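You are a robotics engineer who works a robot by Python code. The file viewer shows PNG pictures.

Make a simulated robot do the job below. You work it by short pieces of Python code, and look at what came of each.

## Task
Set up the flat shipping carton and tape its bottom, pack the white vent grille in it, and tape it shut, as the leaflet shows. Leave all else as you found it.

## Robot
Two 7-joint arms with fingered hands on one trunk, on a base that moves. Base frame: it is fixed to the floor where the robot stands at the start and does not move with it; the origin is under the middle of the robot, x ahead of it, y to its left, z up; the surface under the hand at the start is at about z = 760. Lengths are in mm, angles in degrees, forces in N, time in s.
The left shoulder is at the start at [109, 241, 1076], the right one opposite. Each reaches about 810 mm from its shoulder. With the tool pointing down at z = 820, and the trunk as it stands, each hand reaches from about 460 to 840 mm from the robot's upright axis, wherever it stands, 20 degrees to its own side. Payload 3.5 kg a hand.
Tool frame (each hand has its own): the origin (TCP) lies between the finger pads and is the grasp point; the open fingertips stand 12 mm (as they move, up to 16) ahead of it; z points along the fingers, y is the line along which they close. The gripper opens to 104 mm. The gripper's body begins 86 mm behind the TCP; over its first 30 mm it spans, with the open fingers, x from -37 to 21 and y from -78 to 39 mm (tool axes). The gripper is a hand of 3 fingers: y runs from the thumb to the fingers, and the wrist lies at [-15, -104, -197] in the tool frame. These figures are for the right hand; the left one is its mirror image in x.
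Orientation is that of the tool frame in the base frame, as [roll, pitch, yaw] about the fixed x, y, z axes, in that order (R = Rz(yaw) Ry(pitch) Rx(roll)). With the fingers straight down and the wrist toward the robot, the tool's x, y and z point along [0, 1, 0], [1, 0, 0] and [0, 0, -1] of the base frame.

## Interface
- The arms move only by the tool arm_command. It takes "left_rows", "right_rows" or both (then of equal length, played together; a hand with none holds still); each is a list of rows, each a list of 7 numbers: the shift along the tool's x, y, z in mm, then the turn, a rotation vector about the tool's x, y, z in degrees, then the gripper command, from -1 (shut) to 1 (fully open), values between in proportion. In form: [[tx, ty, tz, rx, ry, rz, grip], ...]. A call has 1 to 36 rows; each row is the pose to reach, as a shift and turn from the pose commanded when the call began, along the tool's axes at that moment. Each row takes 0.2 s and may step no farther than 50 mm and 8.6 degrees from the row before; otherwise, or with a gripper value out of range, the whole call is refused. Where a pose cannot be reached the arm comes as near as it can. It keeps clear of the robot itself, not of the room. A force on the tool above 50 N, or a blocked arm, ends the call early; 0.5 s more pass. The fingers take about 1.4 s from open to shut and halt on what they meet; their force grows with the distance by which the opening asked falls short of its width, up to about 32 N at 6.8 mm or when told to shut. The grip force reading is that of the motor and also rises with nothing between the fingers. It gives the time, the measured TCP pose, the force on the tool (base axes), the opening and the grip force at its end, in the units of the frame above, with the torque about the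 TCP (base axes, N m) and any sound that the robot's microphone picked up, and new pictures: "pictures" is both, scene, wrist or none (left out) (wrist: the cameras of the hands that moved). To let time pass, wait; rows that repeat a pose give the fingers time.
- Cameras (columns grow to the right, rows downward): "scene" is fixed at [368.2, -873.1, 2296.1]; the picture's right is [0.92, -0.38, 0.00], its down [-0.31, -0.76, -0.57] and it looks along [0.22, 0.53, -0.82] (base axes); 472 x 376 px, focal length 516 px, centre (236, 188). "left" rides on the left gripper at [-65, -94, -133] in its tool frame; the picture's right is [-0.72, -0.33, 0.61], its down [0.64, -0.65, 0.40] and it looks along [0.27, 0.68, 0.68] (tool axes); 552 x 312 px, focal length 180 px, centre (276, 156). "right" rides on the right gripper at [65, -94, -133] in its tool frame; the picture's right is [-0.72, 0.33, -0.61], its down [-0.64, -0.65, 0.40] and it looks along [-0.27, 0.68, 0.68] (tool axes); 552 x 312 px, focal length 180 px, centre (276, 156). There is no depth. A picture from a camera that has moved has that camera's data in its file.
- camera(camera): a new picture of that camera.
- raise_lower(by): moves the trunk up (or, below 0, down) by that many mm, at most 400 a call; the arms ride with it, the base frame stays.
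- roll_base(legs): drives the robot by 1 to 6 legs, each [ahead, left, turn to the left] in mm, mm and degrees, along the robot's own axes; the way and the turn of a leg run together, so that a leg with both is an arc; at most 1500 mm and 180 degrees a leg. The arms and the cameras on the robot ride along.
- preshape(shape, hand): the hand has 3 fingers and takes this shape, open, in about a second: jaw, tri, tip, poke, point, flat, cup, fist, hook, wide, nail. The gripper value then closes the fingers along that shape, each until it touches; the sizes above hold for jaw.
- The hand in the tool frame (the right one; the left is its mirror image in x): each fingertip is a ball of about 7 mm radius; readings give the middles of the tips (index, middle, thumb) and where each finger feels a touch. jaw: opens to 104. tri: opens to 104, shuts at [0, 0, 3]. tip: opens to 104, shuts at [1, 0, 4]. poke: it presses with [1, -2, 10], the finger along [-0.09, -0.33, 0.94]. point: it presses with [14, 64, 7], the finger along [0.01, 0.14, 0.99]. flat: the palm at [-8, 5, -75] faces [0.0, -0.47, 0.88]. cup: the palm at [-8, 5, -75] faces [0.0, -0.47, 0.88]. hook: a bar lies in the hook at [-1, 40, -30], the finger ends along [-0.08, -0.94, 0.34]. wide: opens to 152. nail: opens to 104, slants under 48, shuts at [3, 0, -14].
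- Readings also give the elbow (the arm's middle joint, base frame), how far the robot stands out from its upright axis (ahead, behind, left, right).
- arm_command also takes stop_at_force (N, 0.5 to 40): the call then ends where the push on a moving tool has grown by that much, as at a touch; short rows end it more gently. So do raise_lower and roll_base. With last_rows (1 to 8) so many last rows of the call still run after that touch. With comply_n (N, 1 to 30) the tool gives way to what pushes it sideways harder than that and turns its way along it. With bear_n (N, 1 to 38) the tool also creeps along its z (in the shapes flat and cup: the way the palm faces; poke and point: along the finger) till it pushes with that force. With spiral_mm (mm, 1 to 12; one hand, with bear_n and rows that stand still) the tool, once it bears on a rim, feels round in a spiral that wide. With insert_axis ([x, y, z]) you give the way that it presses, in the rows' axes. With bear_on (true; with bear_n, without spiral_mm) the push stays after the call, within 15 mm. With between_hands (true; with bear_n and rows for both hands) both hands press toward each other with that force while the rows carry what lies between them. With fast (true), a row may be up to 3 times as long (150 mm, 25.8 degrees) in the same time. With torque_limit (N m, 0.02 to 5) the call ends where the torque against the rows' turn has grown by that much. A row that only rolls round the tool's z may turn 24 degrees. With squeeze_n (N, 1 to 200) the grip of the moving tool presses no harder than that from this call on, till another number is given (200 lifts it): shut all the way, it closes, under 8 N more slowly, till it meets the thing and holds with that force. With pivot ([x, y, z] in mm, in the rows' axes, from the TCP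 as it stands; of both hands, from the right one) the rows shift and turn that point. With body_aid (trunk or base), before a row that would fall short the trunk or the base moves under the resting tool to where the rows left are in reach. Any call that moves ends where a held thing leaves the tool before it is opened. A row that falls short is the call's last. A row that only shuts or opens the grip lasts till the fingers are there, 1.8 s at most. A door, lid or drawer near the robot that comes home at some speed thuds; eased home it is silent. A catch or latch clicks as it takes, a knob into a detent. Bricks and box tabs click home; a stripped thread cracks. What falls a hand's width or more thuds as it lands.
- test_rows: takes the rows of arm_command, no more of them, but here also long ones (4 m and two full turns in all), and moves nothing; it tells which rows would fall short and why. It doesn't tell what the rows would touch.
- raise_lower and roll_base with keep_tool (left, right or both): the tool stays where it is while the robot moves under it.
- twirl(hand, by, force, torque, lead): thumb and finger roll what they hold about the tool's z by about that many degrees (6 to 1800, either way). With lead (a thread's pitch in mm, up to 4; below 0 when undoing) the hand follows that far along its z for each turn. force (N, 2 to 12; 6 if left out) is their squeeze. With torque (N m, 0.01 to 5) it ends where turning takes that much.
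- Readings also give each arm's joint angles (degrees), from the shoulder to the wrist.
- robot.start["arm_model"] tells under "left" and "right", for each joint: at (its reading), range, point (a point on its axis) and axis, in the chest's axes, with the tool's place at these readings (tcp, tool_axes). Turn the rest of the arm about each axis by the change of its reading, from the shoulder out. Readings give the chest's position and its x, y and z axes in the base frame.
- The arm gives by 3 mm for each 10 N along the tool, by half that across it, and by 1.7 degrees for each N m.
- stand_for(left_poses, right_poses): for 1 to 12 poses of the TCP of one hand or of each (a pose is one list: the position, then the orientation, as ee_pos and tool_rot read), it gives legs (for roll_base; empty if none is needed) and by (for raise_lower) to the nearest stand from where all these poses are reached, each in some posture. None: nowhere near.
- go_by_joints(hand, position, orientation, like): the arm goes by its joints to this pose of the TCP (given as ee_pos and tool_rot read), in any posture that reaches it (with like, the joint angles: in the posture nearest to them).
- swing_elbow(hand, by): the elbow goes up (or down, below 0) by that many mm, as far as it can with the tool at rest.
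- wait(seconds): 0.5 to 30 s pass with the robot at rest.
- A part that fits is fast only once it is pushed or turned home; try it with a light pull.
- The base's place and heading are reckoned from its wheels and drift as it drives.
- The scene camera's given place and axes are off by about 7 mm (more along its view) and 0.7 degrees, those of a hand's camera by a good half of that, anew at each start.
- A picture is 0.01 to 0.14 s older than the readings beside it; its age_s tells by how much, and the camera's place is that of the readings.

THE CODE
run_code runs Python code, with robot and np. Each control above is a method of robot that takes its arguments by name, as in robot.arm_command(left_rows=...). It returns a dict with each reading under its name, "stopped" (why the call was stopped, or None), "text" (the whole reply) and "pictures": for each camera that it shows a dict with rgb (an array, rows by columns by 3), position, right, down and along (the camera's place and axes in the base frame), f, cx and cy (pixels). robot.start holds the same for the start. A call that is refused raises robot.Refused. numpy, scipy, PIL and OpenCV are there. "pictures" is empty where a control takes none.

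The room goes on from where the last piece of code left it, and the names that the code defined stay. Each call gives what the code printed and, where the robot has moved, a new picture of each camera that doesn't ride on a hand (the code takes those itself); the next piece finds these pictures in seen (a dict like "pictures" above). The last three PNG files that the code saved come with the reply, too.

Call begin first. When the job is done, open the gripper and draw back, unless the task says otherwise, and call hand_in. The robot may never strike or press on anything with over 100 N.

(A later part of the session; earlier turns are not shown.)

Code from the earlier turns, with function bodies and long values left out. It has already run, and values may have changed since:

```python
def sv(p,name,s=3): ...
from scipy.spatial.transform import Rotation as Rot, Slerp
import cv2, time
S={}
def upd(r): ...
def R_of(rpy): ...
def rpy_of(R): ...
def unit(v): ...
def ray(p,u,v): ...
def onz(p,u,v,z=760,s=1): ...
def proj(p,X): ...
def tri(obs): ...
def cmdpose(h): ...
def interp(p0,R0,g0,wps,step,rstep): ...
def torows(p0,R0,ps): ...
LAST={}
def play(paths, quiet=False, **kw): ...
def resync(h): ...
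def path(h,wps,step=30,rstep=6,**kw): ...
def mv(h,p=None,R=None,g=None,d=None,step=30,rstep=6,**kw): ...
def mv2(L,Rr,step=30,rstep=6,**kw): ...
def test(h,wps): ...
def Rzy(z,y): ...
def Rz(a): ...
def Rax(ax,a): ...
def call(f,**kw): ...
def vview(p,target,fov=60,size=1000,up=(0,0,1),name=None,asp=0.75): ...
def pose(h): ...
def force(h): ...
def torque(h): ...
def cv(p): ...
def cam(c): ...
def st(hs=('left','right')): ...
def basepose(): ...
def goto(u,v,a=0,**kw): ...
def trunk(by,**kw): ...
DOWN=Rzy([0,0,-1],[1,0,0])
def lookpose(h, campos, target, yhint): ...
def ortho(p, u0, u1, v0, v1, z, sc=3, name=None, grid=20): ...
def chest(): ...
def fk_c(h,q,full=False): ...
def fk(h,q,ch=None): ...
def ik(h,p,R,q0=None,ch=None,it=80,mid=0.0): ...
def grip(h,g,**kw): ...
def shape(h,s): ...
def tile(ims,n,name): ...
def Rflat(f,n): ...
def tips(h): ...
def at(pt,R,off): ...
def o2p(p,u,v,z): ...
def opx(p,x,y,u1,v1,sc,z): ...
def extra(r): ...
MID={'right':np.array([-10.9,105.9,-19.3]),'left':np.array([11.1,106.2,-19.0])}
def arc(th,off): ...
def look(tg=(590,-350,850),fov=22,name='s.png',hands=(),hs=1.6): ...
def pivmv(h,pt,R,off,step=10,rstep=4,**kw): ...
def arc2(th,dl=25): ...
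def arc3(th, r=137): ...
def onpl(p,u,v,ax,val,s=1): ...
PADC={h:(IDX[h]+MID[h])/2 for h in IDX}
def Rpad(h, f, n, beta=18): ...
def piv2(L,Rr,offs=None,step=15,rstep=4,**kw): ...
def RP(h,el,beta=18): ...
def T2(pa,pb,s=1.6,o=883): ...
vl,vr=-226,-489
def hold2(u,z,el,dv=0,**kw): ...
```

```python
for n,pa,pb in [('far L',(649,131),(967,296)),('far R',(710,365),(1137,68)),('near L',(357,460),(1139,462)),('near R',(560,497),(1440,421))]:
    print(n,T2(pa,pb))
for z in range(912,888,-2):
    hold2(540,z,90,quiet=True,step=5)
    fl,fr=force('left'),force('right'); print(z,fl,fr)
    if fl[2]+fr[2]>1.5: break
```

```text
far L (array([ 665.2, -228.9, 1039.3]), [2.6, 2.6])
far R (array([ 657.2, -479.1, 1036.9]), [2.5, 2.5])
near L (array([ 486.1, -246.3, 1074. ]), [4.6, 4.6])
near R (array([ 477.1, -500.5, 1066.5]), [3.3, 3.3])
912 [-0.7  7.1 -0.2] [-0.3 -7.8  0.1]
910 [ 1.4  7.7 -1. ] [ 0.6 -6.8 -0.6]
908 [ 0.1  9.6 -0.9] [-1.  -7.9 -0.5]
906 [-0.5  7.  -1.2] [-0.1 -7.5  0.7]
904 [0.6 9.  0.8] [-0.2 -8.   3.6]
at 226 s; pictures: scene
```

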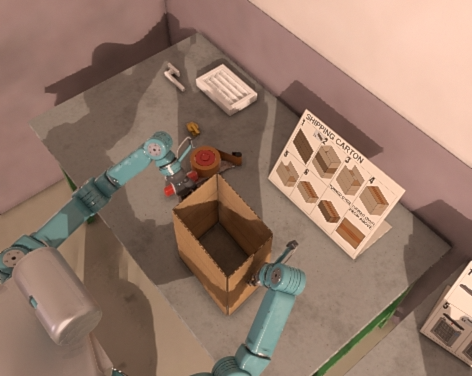

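```python
hold2(540,918,90,quiet=True,step=5)
hold2(530,915,100,step=5,rstep=2)
_=look((540,-360,930),28,hands=('left','right'))
```

```text
left p [ 549.2 -258.4 1006.8] z [0.01, -0.98, -0.2] y [-0.19, 0.2, -0.96] F [ 1.6  8.2 -0.7] T [0.7, -0.05, -0.22] w 96.0 gf 0.1 j [ 104   21  -41   55   98 -108  137]
  right p [ 532.2 -454.5 1007.9] z [-0.19, 0.96, -0.18] y [-0.08, -0.2, -0.98] F [ 0.3 -8.1 -0.2] T [-0.77, -0.04, 0.1] w 0.0 gf 0.0 j [ 108   19  -45   45  102 -111  120]
at 229 s; pictures: scene, s.png, h.png
```

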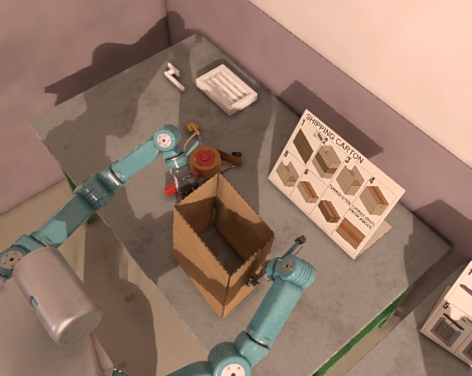

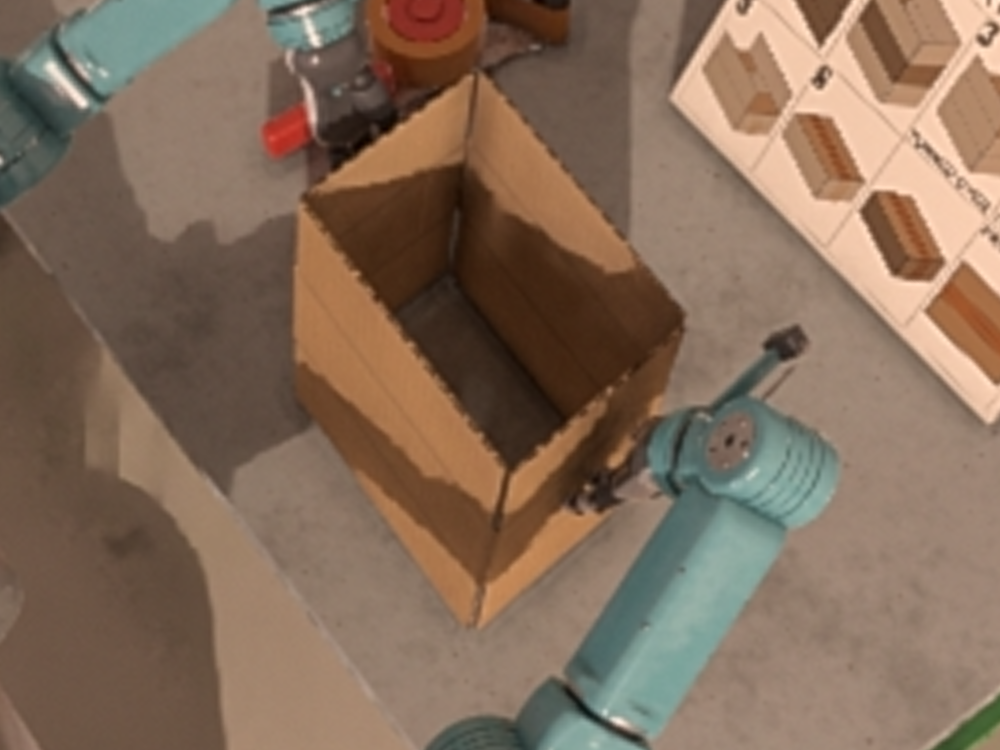

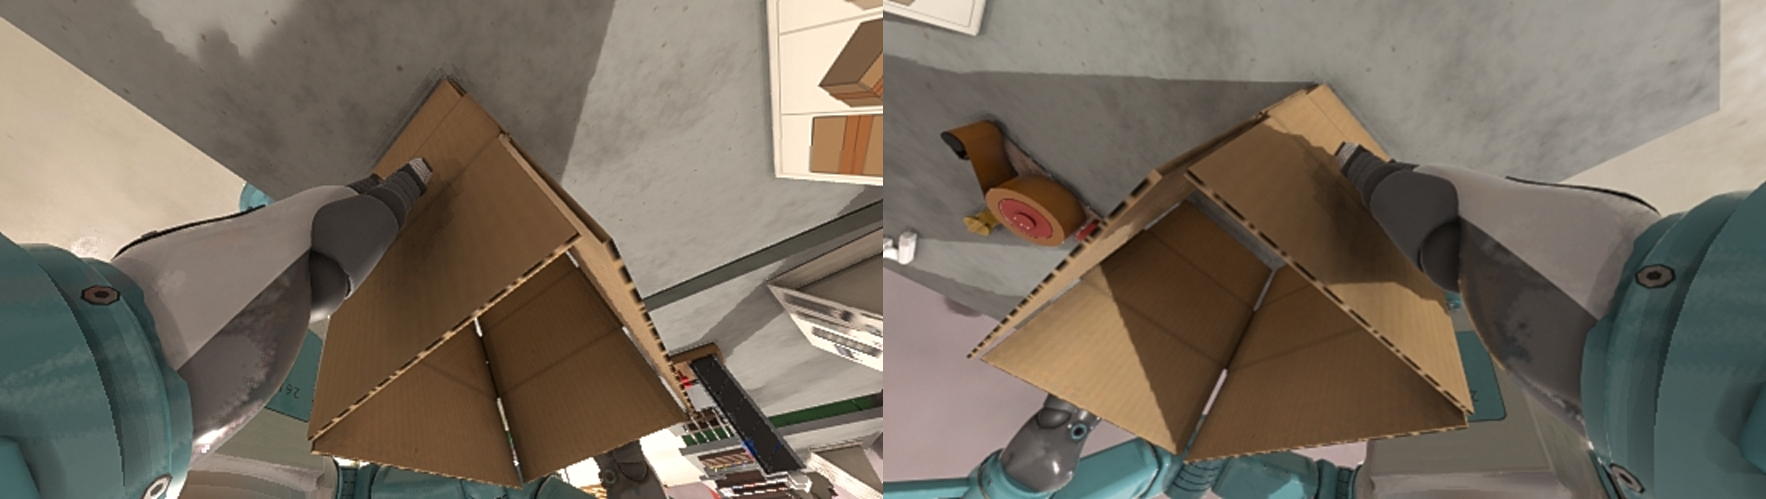

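```python
for n,pa,pb in [('far L',(610,241),(968,357)),('far R',(695,412),(1157,171)),('near L',(314,453),(1183,460)),('near R',(522,486),(1467,426))]:
    print(n,T2(pa,pb))
```

```text
far L (array([ 640.4, -230.9, 1042.1]), [3.3, 3.3])
far R (array([ 634.9, -477. , 1036.8]), [2.9, 2.9])
near L (array([ 463.9, -246.2, 1061.1]), [5.0, 5.0])
near R (array([ 453.9, -500.7, 1054.5]), [2.6, 2.6])
at 229 s; pictures: none, as the robot has not moved
```

```python
for z in range(910,886,-2):
    hold2(530-(910-z)*0.5,z,100,quiet=True,step=5)
    fl,fr=force('left'),force('right'); print(z,fl,fr)
    if fl[2]+fr[2]>4.5: break
_=look((540,-360,930),28,hands=('left','right'))
```

```text
910 [ 0.   8.  -0.9] [-0.7 -8.1  0.6]
908 [ 0.8  8.5 -0.9] [-0.1 -7.4 -0.4]
906 [ 0.5  7.5 -1.2] [-0.5 -8.3  0.1]
904 [ 0.4 10.5  0.2] [ 0.9 -9.2  1.6]
902 [-0.8  7.6 -1.2] [ 0.5 -8.8  4. ]
900 [0.5 7.  0.5] [ 1.4 -8.2  4.9]
at 234 s; pictures: scene, s.png, h.png
```

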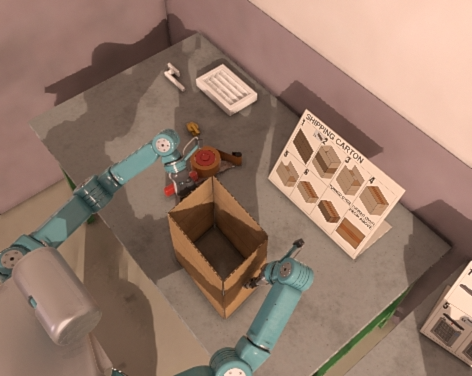

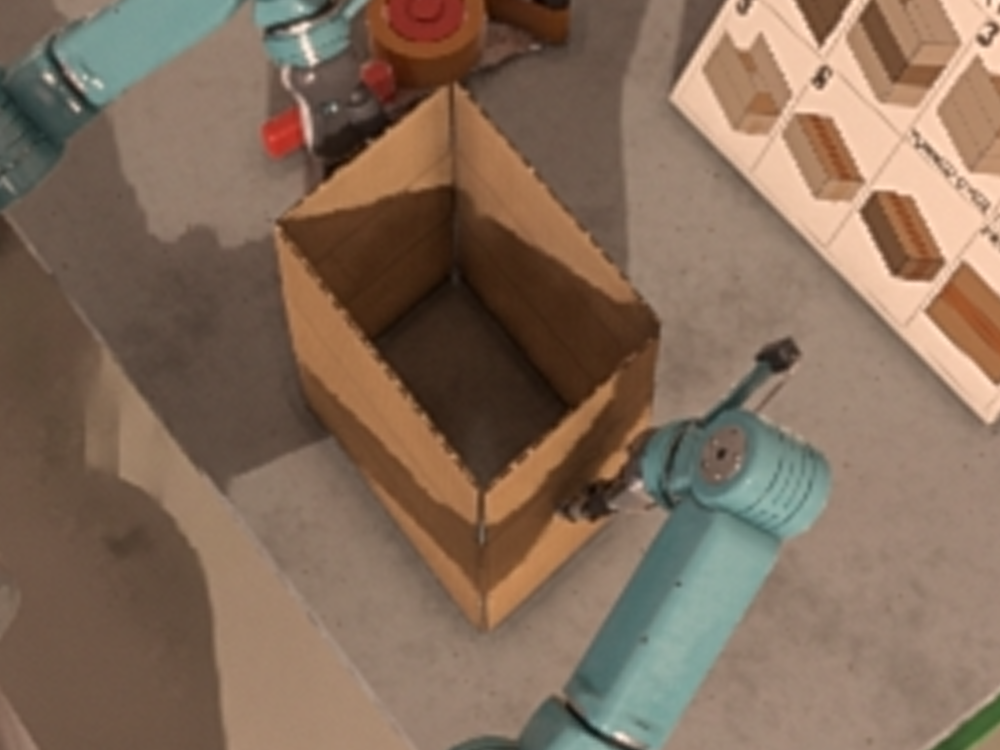

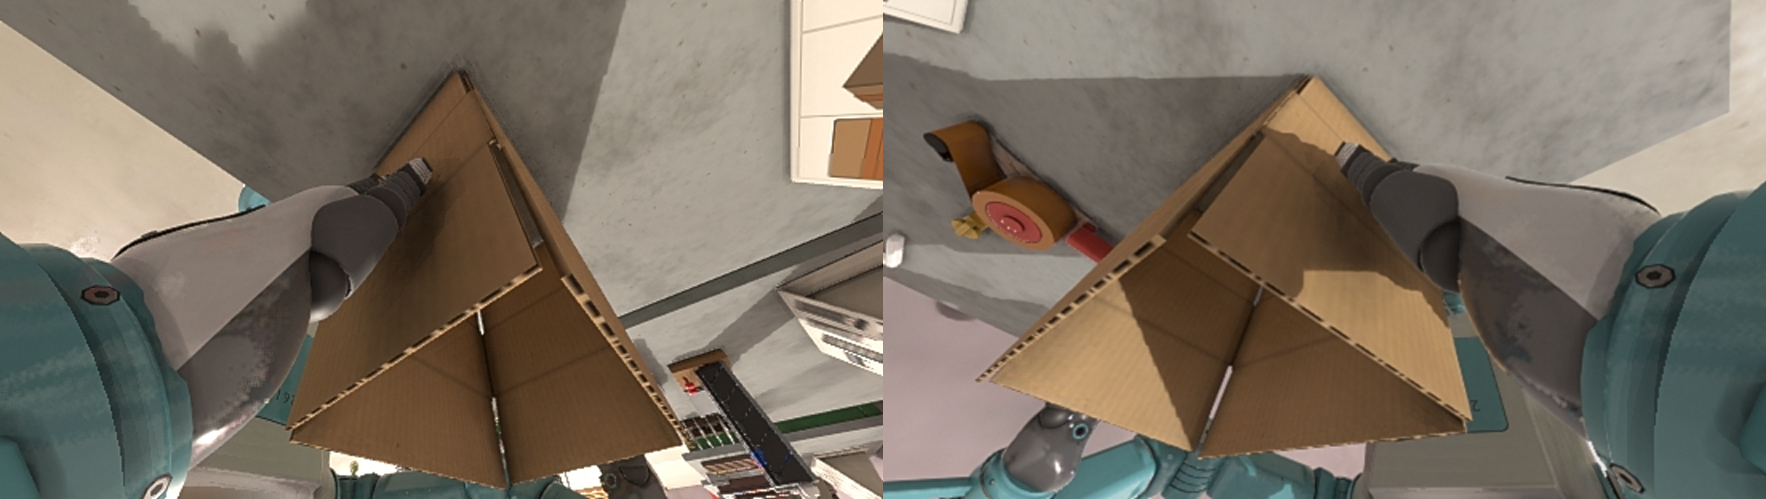

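```python
piv2(([525,-212,901],RP('left',100)),([525,-503,901],RP('right',100)),step=2)
piv2(([525,-170,910],RP('left',90)),([525,-545,910],RP('right',90)),step=10,quiet=True)
piv2(([530,-170,1000],RP('left',60)),([530,-545,1000],RP('right',60)),step=10)
_=look((540,-360,930),28,hands=('left','right'))
```

```text
left p [ 545.4 -248.9  994.5] z [0.01, -0.98, -0.18] y [-0.2, 0.17, -0.97] F [ 0.3  0.2 -0.3] T [0.02, -0.01, -0.04] w 0.0 gf 0.0 j [ 100   24  -39   59   98 -106  138]
  right p [ 529.  -464.4  996.4] z [-0.19, 0.97, -0.15] y [-0.08, -0.17, -0.98] F [ 0.1 -0.5  0.7] T [0.03, -0.01, -0.02] w 95.7 gf 0.1 j [ 104   22  -46   50  105 -109  120]
  left p [ 484.7 -208.3 1084.6] z [0.13, -0.98, -0.13] y [0.47, 0.17, -0.86] F [0.1 0.1 0.1] T [-0.01, -0.01, -0.02] w 0.0 gf 0.2 j [ 94  44 -31 100  95 -88 134]
  right p [ 470.  -505.8 1073.4] z [-0.05, 0.97, -0.24] y [0.56, -0.17, -0.81] F [-0.3  0.6  1. ] T [0.03, -0.02, 0.04] w 95.7 gf 0.1 j [100  46 -39  95 102 -90 118]
at 240 s; pictures: scene, s.png, h.png
```

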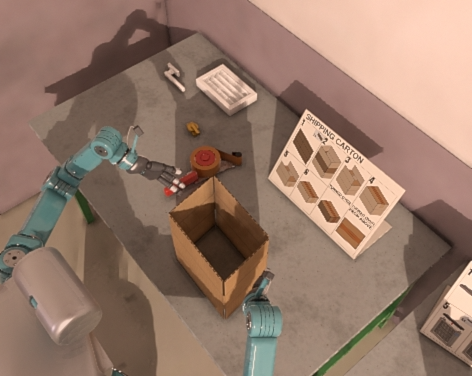

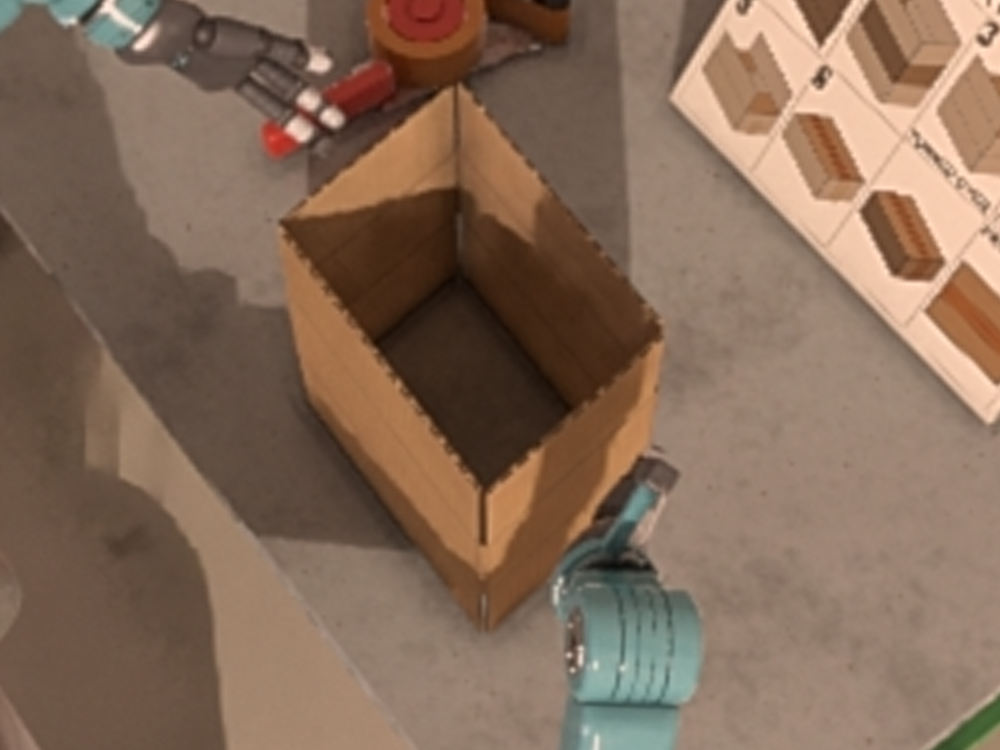

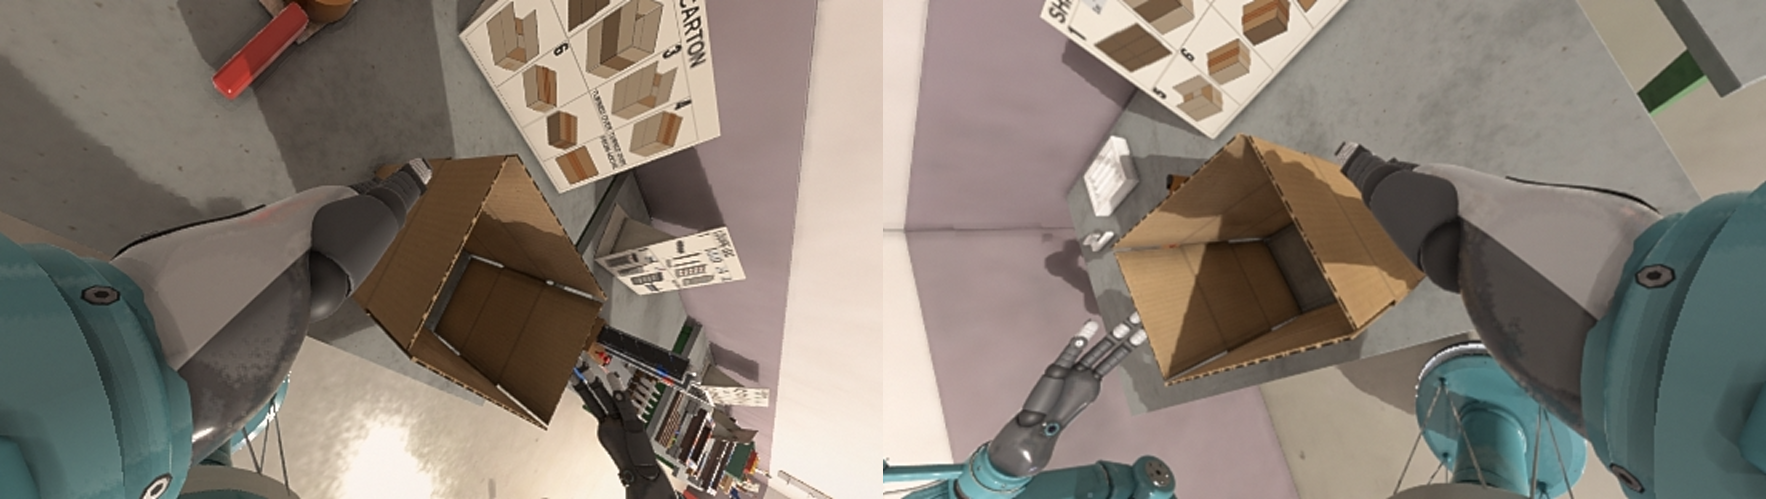

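```python
for n,pa,pb in [('far L',(517,155),(1113,250)),('far R',(605,297),(1241,134)),('near L',(412,358),(1167,384)),('near R',(547,429),(1356,337)),('sL far',(504,157),(1118,253)),('sR far',(600,303),(1252,137)),('sL near',(411,348),(1167,374)),('sR near',(547,425),(1354,330))]:
    print(n,T2(pa,pb))
tile([ortho(LAST[h],400,680,-540,-180,1038,2.4) for h in('left','right')],2,'a.png')
```

```text
far L (array([ 623.3, -222.6, 1040.2]), [2.4, 2.4])
far R (array([ 617.6, -475.7, 1040.2]), [3.6, 3.6])
near L (array([ 443. , -244.7, 1040.1]), [5.4, 5.4])
near R (array([ 435.5, -500.7, 1038.8]), [4.3, 4.3])
sL far (array([ 619. , -218.3, 1032.9]), [3.9, 3.9])
sR far (array([ 610.5, -482.1, 1035.9]), [4.8, 4.8])
sL near (array([ 450.7, -242. , 1035.8]), [7.7, 7.7])
sR near (array([ 439.8, -500.3, 1036.8]), [4.7, 4.7])
at 240 s; pictures: a.png
```

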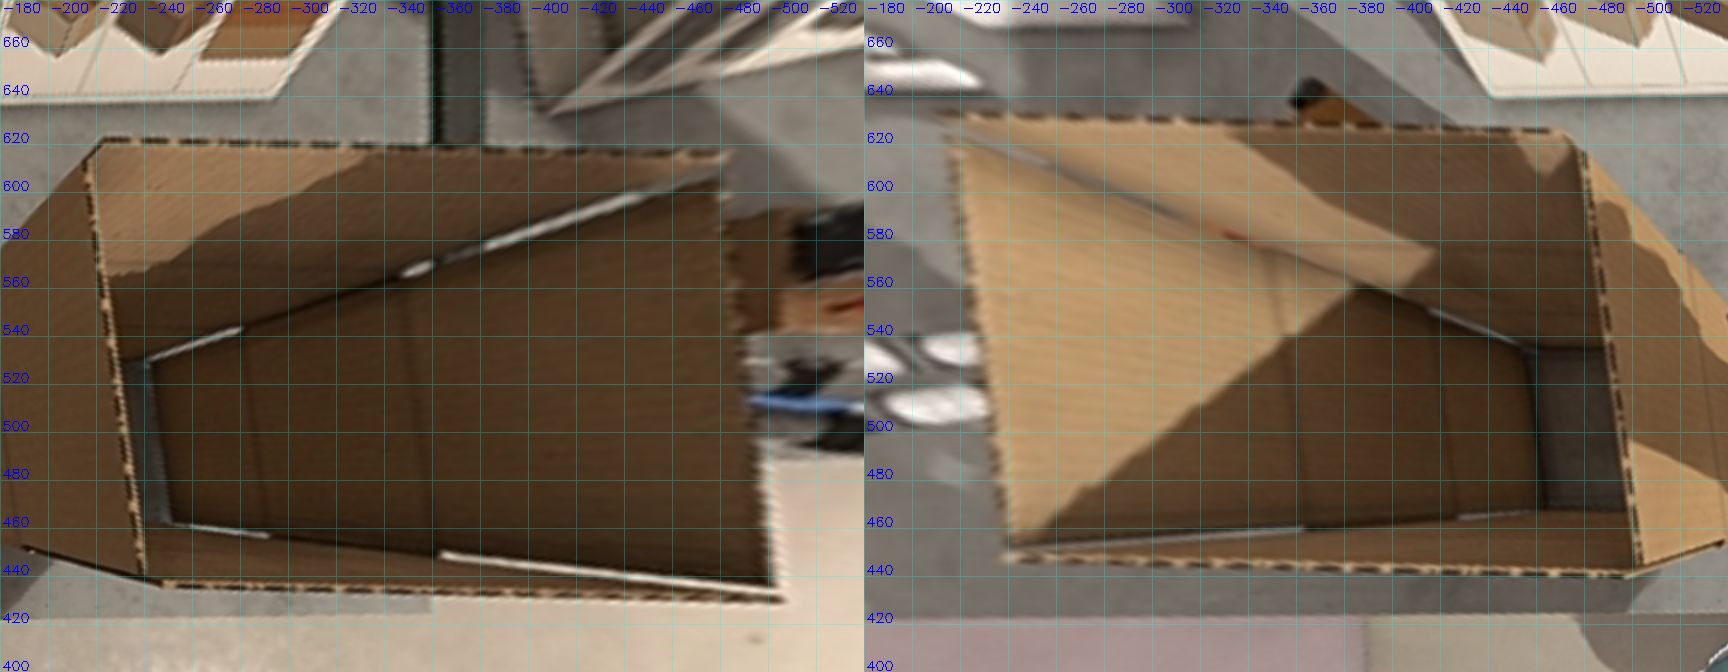

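```python
def body_spheres(h,q,ch=None,ft=None):
    p,R,pts=fk(h,q,ch); m=np.array([1,1,1.]) if h=='right' else np.array([-1,1,1.])
    ft=np.array(S[h+'_fingertips']) if ft is None else np.array(ft)
    out=[]
    def cap(a,b,r0,r1,n,tag):
        for t in np.linspace(0,1,n): out.append((np.array(a)*(1-t)+np.array(b)*t,r0*(1-t)+r1*t,tag))
    T=lambda x: p+R@(np.array(x,float)*m)
    cap(pts[1],pts[3],58,55,6,'upper'); cap(pts[3],pts[5],52,52,7,'fore')
    cap(T([-12,-80,-165]),T([0,-5,-100]),40,30,4,'palm'); cap(T([65,-100,-143]),T([40,-110,-180]),24,15,2,'cam')
    for i in(0,1): cap(T([[10,-11][i],25,-75]),p+R@ft[i],13,8,5,'fing')
    cap(T([5,-28,-85]),p+R@ft[2],17,8,5,'thumb')
    return np.array([o[0] for o in out]),np.array([o[1] for o in out]),[o[2] for o in out]
def boxdist(P,lo,hi):
    d=np.maximum(np.array(lo)-P,P-np.array(hi)); return np.linalg.norm(np.maximum(d,0),axis=1)+np.minimum(d.max(1),0)
OBST={'table':([325,-780,700],[1190,660,762]),'box':([430,-505,762],[630,-215,1042]),'leaf':([880,-610,762],[1100,-170,1040]),'gun':([530,-95,762],[850,45,825])}
def clearance(h,q,obs=None,ch=None):
    P,r,tg=body_spheres(h,q,ch); return {k:round(float((boxdist(P,*b)-r).min())) for k,b in (obs or OBST).items()}
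def pathcheck(h,wps,obs=None,q=None,p0=None):
    p0,R0=p0 or cmdpose(h); q=np.array(S[h+'_joint angles']) if q is None else q; worst={}; e=0
    for p,R,g in interp(p0,R0,0,wps,40,10):
        q,e1,e2=ik(h,p,R,q,it=30); e=max(e,e1,e2*3)
        for k,v in clearance(h,q,obs).items(): worst[k]=min(worst.get(k,999),v)
    return round(e,1),worst,q
shape('left','jaw');shape('right','jaw')
rng=np.random.default_rng(1)
CAL=[]
def calrun(h,n):
    s=1 if h=='left' else -1; got=0; tries=0
    while got<n and tries<150:
        tries+=1
        p=np.array([rng.uniform(520,740),-360+s*rng.uniform(230,380),rng.uniform(900,1150)])
        R=Rz(-s*rng.uniform(-10,50))@Rax([0,1,0],-rng.uniform(0,45))@Rax([1,0,0],s*rng.uniform(-25,25))@DOWN
        e,w,q=pathcheck(h,[(p,R)])
        if e>1 or min(w.values())<35: continue
        mv(h,p,R,quiet=True,step=40,rstep=7); call('wait',seconds=0.5)
        CAL.append(cam(h)); got+=1
    print(h,got,tries)
mv2(([520,-130,1100],pose('left')[1]),([520,-590,1100],pose('right')[1]),quiet=True)
calrun('left',9);calrun('right',9)
tile([np.asarray(c['rgb']).astype(np.uint8) for c in CAL],3,'a.png')
```

```text
left 9 11
right 9 13
at 287 s; pictures: scene, a.png
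```

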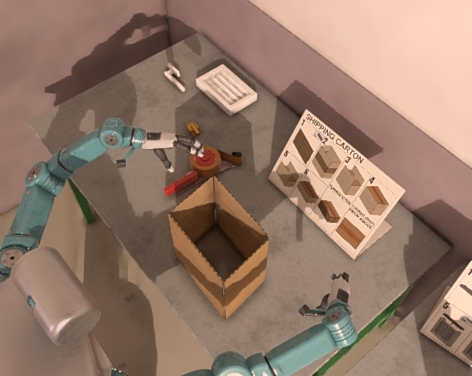

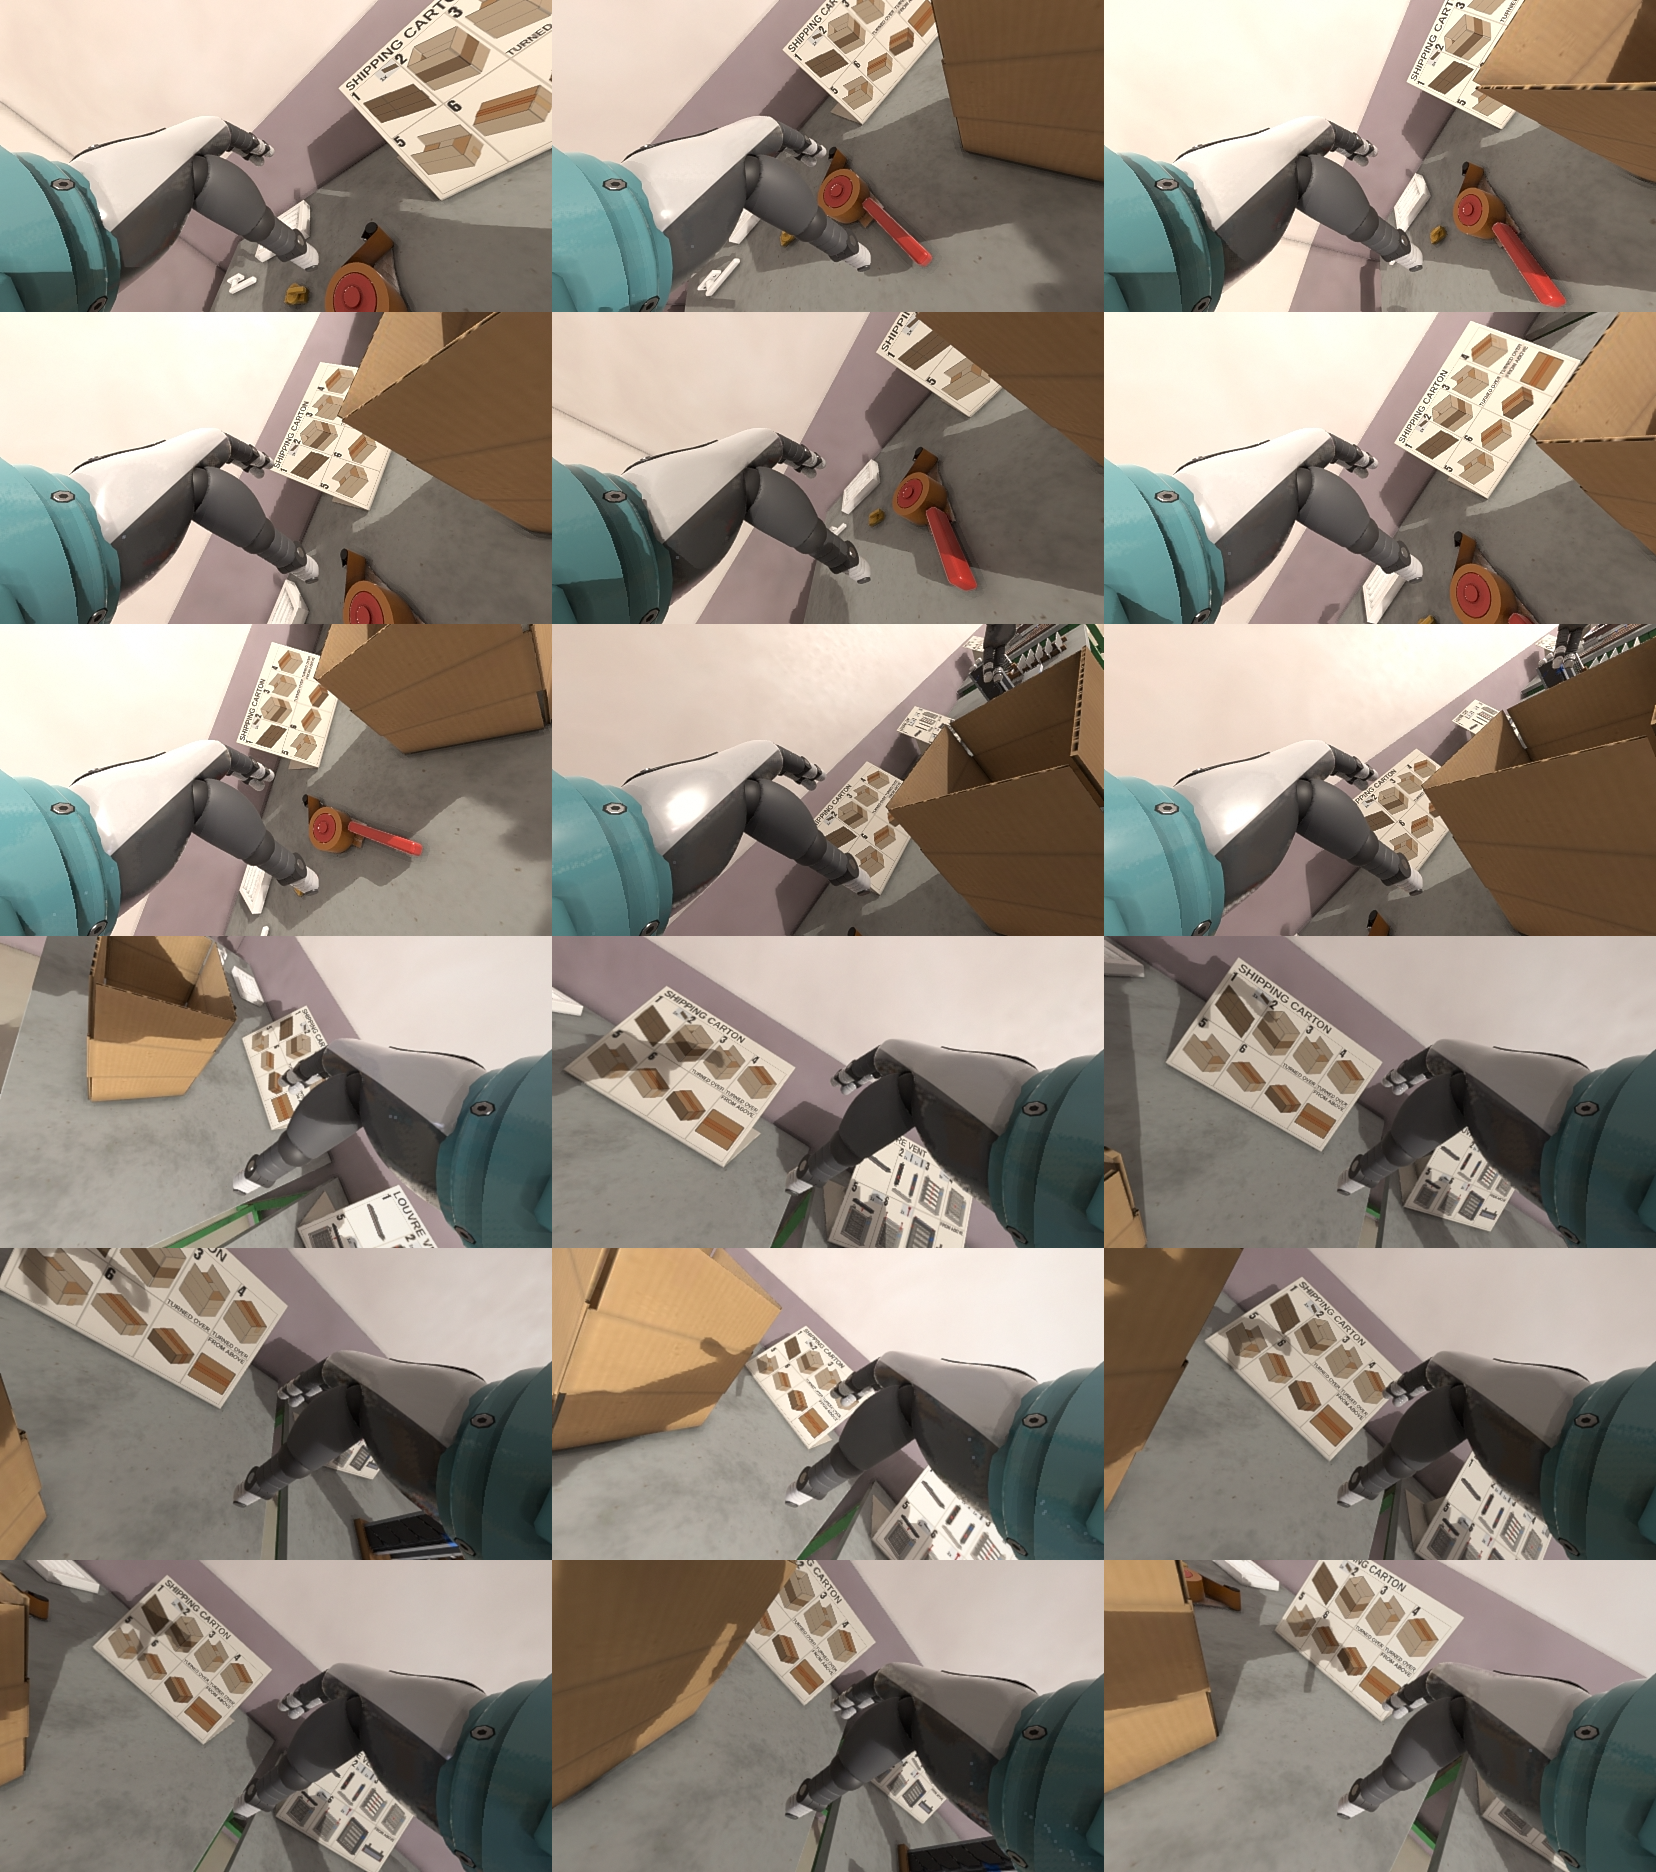

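```python
from scipy.optimize import least_squares
c=CAL[11]; c2=CAL[5]
TL,e=tri([(c,1238-1104,957-936),(c2,1395-1104,441-312)]);print(TL,e)
BL,e=tri([(c,1165-1104,1060-936),(c2,1488-1104,497-312)]);print(BL,e)
TR,e=tri([(c,1381-1104,1062-936),(c2,1472-1104,321-312)]);print(TR,e)
ex=unit(TR-TL); ey=unit((BL-TL)-ex*((BL-TL)@ex))
def planeimg(p):
    cc,rr=np.meshgrid(np.arange(-30,460),np.arange(-30,340))
    X=TL+cc[...,None]*ex+rr[...,None]*ey
    uv=proj(p,X).astype(np.float32)-0.5
    im=cv2.remap(np.asarray(p['rgb']).astype(np.uint8),uv[...,0],uv[...,1],cv2.INTER_CUBIC)
    g=cv2.cvtColor(im,cv2.COLOR_RGB2GRAY).astype(np.float32); g=np.log(g+10)
    return cv2.GaussianBlur(g,(0,0),1.5)-cv2.GaussianBlur(g,(0,0),8)
scC=cam('scene'); scC['name']='scene'
VW=CAL+[scC]
PI=[planeimg(p) for p in VW]; ref=PI[11]
obs=[]; PT=[]
for y in range(60,320,35):
    for x in range(65,440,35):
        t=ref[y-22:y+23,x-22:x+23]; j=len(PT); PT.append(TL+(x-30)*ex+(y-30)*ey)
        for i,im in enumerate(PI):
            m=22+(28 if i==18 else 16); y0,x0=max(0,y-m),max(0,x-m)
            r=cv2.matchTemplate(im[y0:y+m+1,x0:x+m+1],t,cv2.TM_CCOEFF_NORMED); _,mx,_,l=cv2.minMaxLoc(r)
            if mx>0.82 and 0<l[0]<r.shape[1]-1 and 0<l[1]<r.shape[0]-1:
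                a,b=l; dx=(r[b,a-1]-r[b,a+1])/(2*(r[b,a-1]-2*mx+r[b,a+1])); dy=(r[b-1,a]-r[b+1,a])/(2*(r[b-1,a]-2*mx+r[b+1,a]))
                X=TL+(x0+a+dx+22-30)*ex+(y0+b+dy+22-30)*ey; obs.append((i,j,*proj(VW[i],X)))
obs=np.array(obs); PT=np.array(PT); print(len(obs),np.bincount(obs[:,0].astype(int)))
def corr(p,x):
    B=np.stack([p['right'],p['down'],p['along']],1); U,_,Vt=np.linalg.svd(B); B=U@Vt
    B2=B@Rot.from_rotvec(np.radians(x[3:6])).as_matrix(); q=dict(p)
    q['position']=p['position']+B@x[:3]; q['right'],q['down'],q['along']=B2.T
    return q
ci={'left':0,'right':1,'scene':2}
def res(x):
    P=PT+x[18:].reshape(-1,3); out=[]
    for i,p in enumerate(VW):
        o=obs[obs[:,0]==i]
        if len(o): k=ci[p['name']]; out.append(((proj(corr(p,x[6*k:6*k+6]),P[o[:,1].astype(int)])-o[:,2:])/0.5).ravel())
    pr=np.r_[[3,3,3,.3,.3,.3]*2,[6,6,10,.6,.6,.6]]
    return np.concatenate(out+[x[:18]/pr*2,x[18:]/30])
sol=least_squares(res,np.zeros(18+PT.size),loss='soft_l1')
np.set_printoptions(precision=2); print(sol.x[:18].reshape(3,6)); np.set_printoptions(precision=1)
r=res(sol.x)[:2*len(obs)]*0.5; print(np.sqrt(np.mean(r**2)),np.median(np.abs(r)))
```

```text
[1020.4 -180.9 1032.8] [5.2, 5.2]
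[ 874.6 -179.5  780.2] [7.5, 7.5]
[1029.4 -588.2 1027.2] [6.3, 6.3]
1135 [33 45 17 51  0 83 72 58 47 53 85 88 59 73 78 80 55 74 84]
[[-2.08 -4.62 -0.8  -0.02 -0.01 -0.11]
 [ 4.48  7.87 -0.31 -0.27 -0.19 -0.07]
 [ 8.06  2.39 -4.17 -0.77  0.13 -0.17]]
0.5322690557798189 0.1707382620986806
at 289 s; pictures: none, as the robot has not moved
```

```python
XC={k:sol.x[6*i:6*i+6].copy() for k,i in ci.items()}
def cam(c):
    q=corr(cv(robot.camera(camera=c)['pictures'][c]),XC[c]); q['name']=c
    if c!='scene': q['pose']=pose(c)
    return q
shape('left','flat');shape('right','flat')
for h,v in(('left',-150),('right',-570)):
    R=Rpad(h,[0.5,0,-0.87],[0,-1 if h=='left' else 1,0]); w=[(at([560,v+(40 if h=='left' else -40),1060],R,PADC[h]),R),(at([540,v,1060],R,PADC[h]),R)]
    e,wv,q=pathcheck(h,w); print(e,wv)
    if e<1 and min(wv.values())>20: path(h,w,quiet=True)
trunk(80)
A=cam('left');B=cam('right');C=cam('scene')
ims=[]
for p,h in((A,'right'),(B,'left'),(C,'left'),(C,'right')):
    q=vview(p,tips(h).mean(0),20 if p is not C else 8,400,asp=1); im=q['rgb'].copy()
    for t in tips(h):
        a=proj(q,t); cv2.circle(im,(int(a[0]),int(a[1])),3,(255,0,0),-1)
    ims.append(im)
tile(ims,4,'b.png')
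tile([ortho(p,400,680,-540,-180,1039,2.4) for p in(A,B)],2,'a.png')
```

```text
0.0 {'table': 209, 'box': 57, 'leaf': 229, 'gun': 217}
0.0 {'table': 193, 'box': 58, 'leaf': 117, 'gun': 518}
chest [ -27.4 -352.5 1106.4] [-198.0, 556.0]
at 303 s; pictures: scene, b.png, a.png
```

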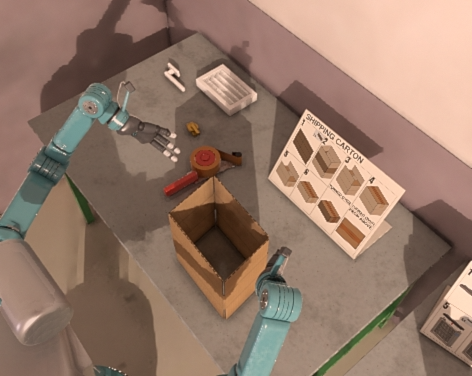

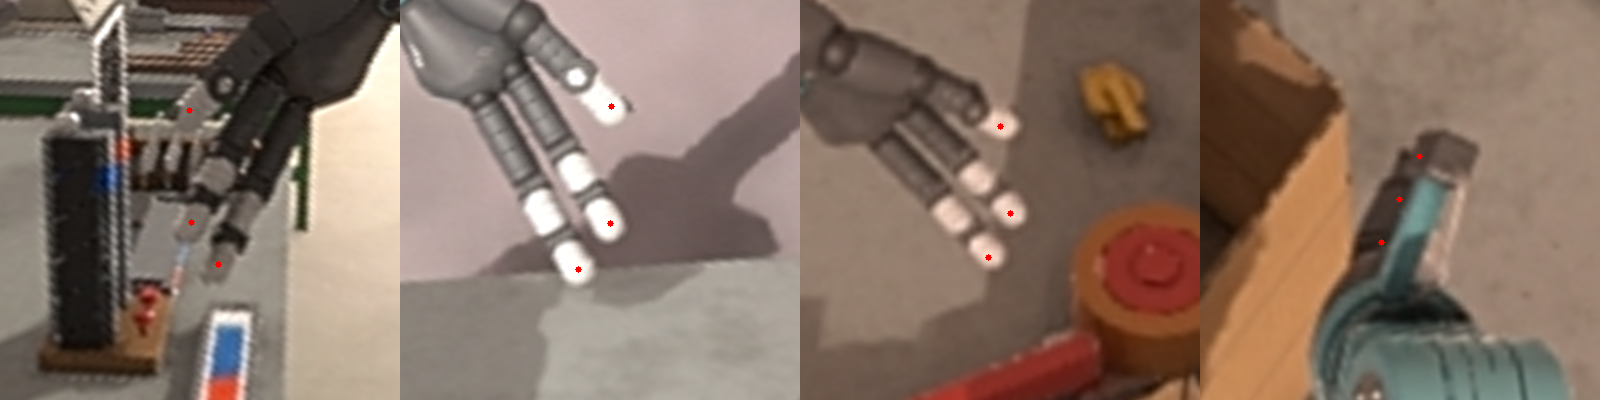

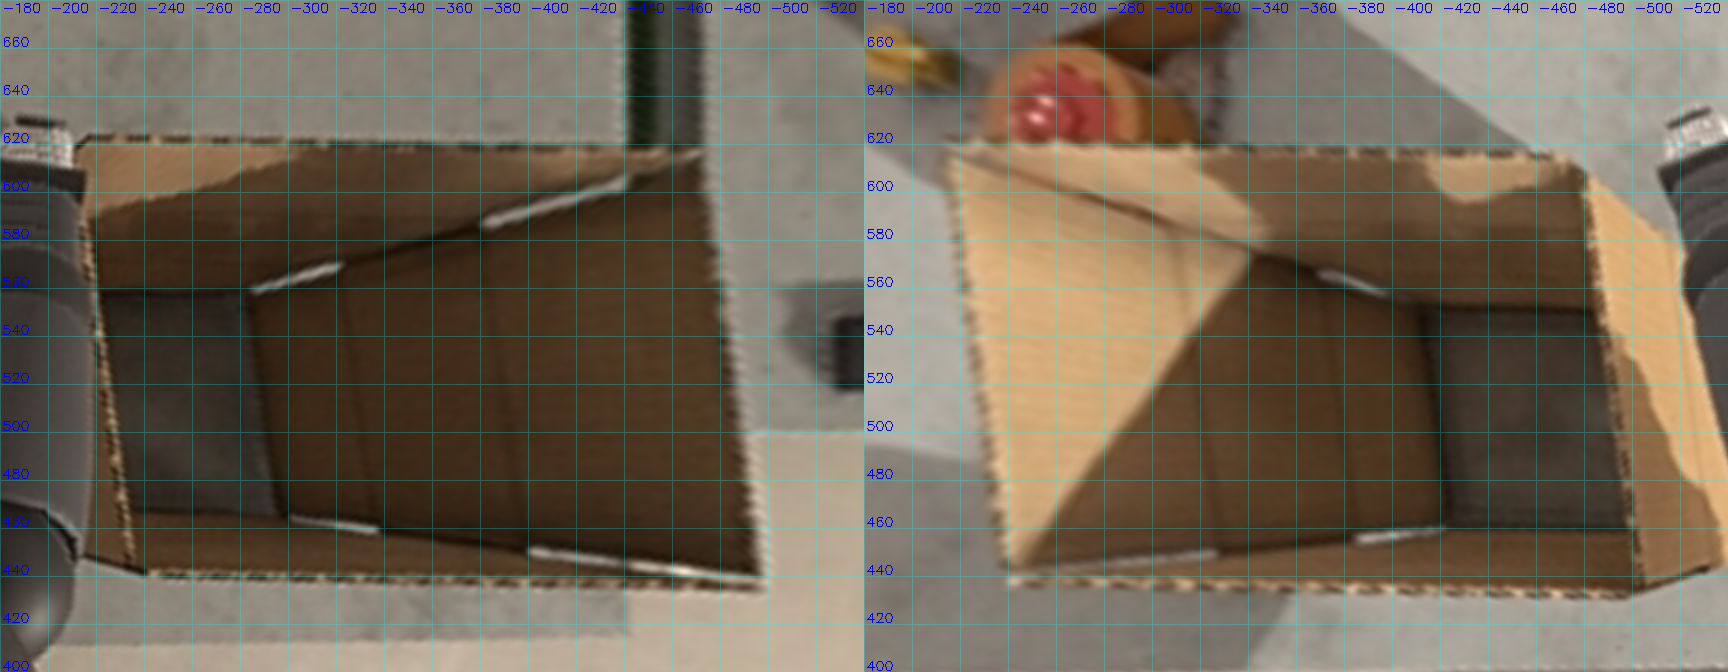

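```python
RL3=Rflat([0.45,-0.7,-1],[0,-1,0]); RR3=Rflat([0.45,0.7,-1],[0,1,0])
a0=np.array([598,-207,905.]); b0=np.array([457,-507,905.])
piv2((a0+[0,50,150],RL3),(b0+[0,-50,150],RR3),MID,quiet=True,step=25)
piv2((a0+[0,20,0],RL3),(b0+[0,-20,0],RR3),MID,quiet=True,step=25)
piv2((a0,RL3),(b0,RR3),MID,quiet=True,step=5)
dd=unit(b0-a0); print(np.linalg.norm(b0-a0))
for k in range(4,37,4):
    piv2((a0+dd*k,RL3),(b0-dd*k,RR3),MID,quiet=True,step=5)
    print(k,force('left'),force('right'),np.linalg.norm(tips('left')[1]-tips('right')[1]))
    if np.linalg.norm(force('left'))>10: break
ortho(cam('scene'),380,700,-560,-160,1039,2.4,'a.png')
```

```text
331.48303123991127
4 [0.2 0.  0.4] [-0.3 -0.1 -0.1] 327.2636347557114
8 [-0.   1.4 -0.1] [-0.1 -2.5  0.7] 319.4325545556641
12 [ 0.2  0.4 -0.5] [ 0.6 -0.9 -0.9] 309.4841773351713
16 [ 0.4 -0.4  0.6] [-0.1 -1.1 -0.4] 307.4546982236552
20 [0.3 1.  0.4] [-0.3 -1.2  0.7] 295.984741727104
24 [ 1.   0.5 -0.2] [-0.7 -1.6 -0.5] 284.1731607977039
28 [ 0.5 -0.4  0.1] [-0.6 -0.8 -0.6] 277.8379499342836
32 [0.6 2.2 0.3] [-1.2 -2.5  1.2] 272.4127497651505
36 [-0.1  2.6 -0.9] [-0.3 -1.4 -0.7] 261.33136121964543
at 315 s; pictures: scene, a.png
```

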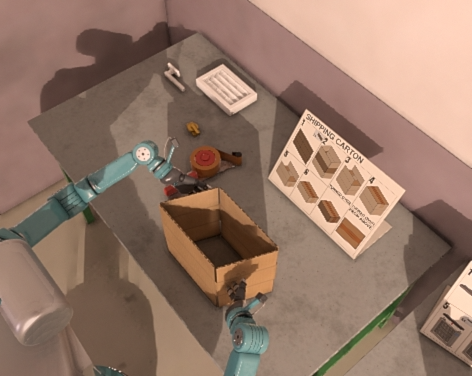

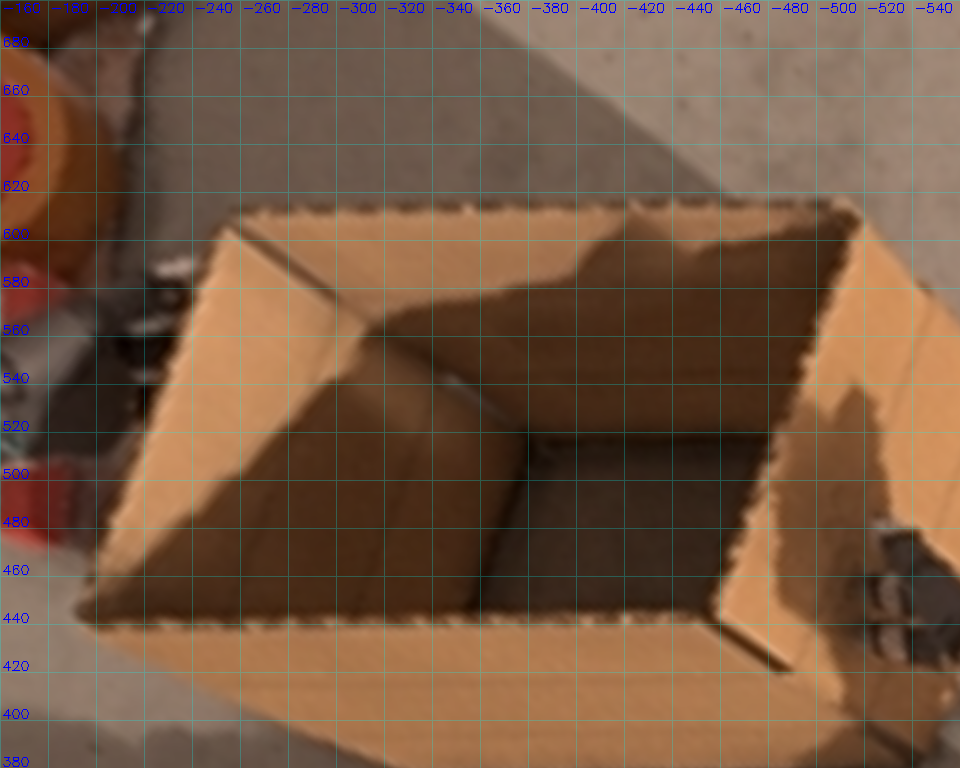

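```python
piv2((a0+dd*40,RL3),(b0-dd*40,RR3),MID,quiet=True,step=5)
i1=ortho(cam('scene'),380,700,-560,-160,1039,2.2)
piv2((a0-dd*10,RL3),(b0+dd*10,RR3),MID,quiet=True,step=5)
call('wait',seconds=2)
i2=ortho(cam('scene'),380,700,-560,-160,1039,2.2)
tile([i1,i2],2,'a.png')
```

```text
at 320 s; pictures: scene, a.png
```

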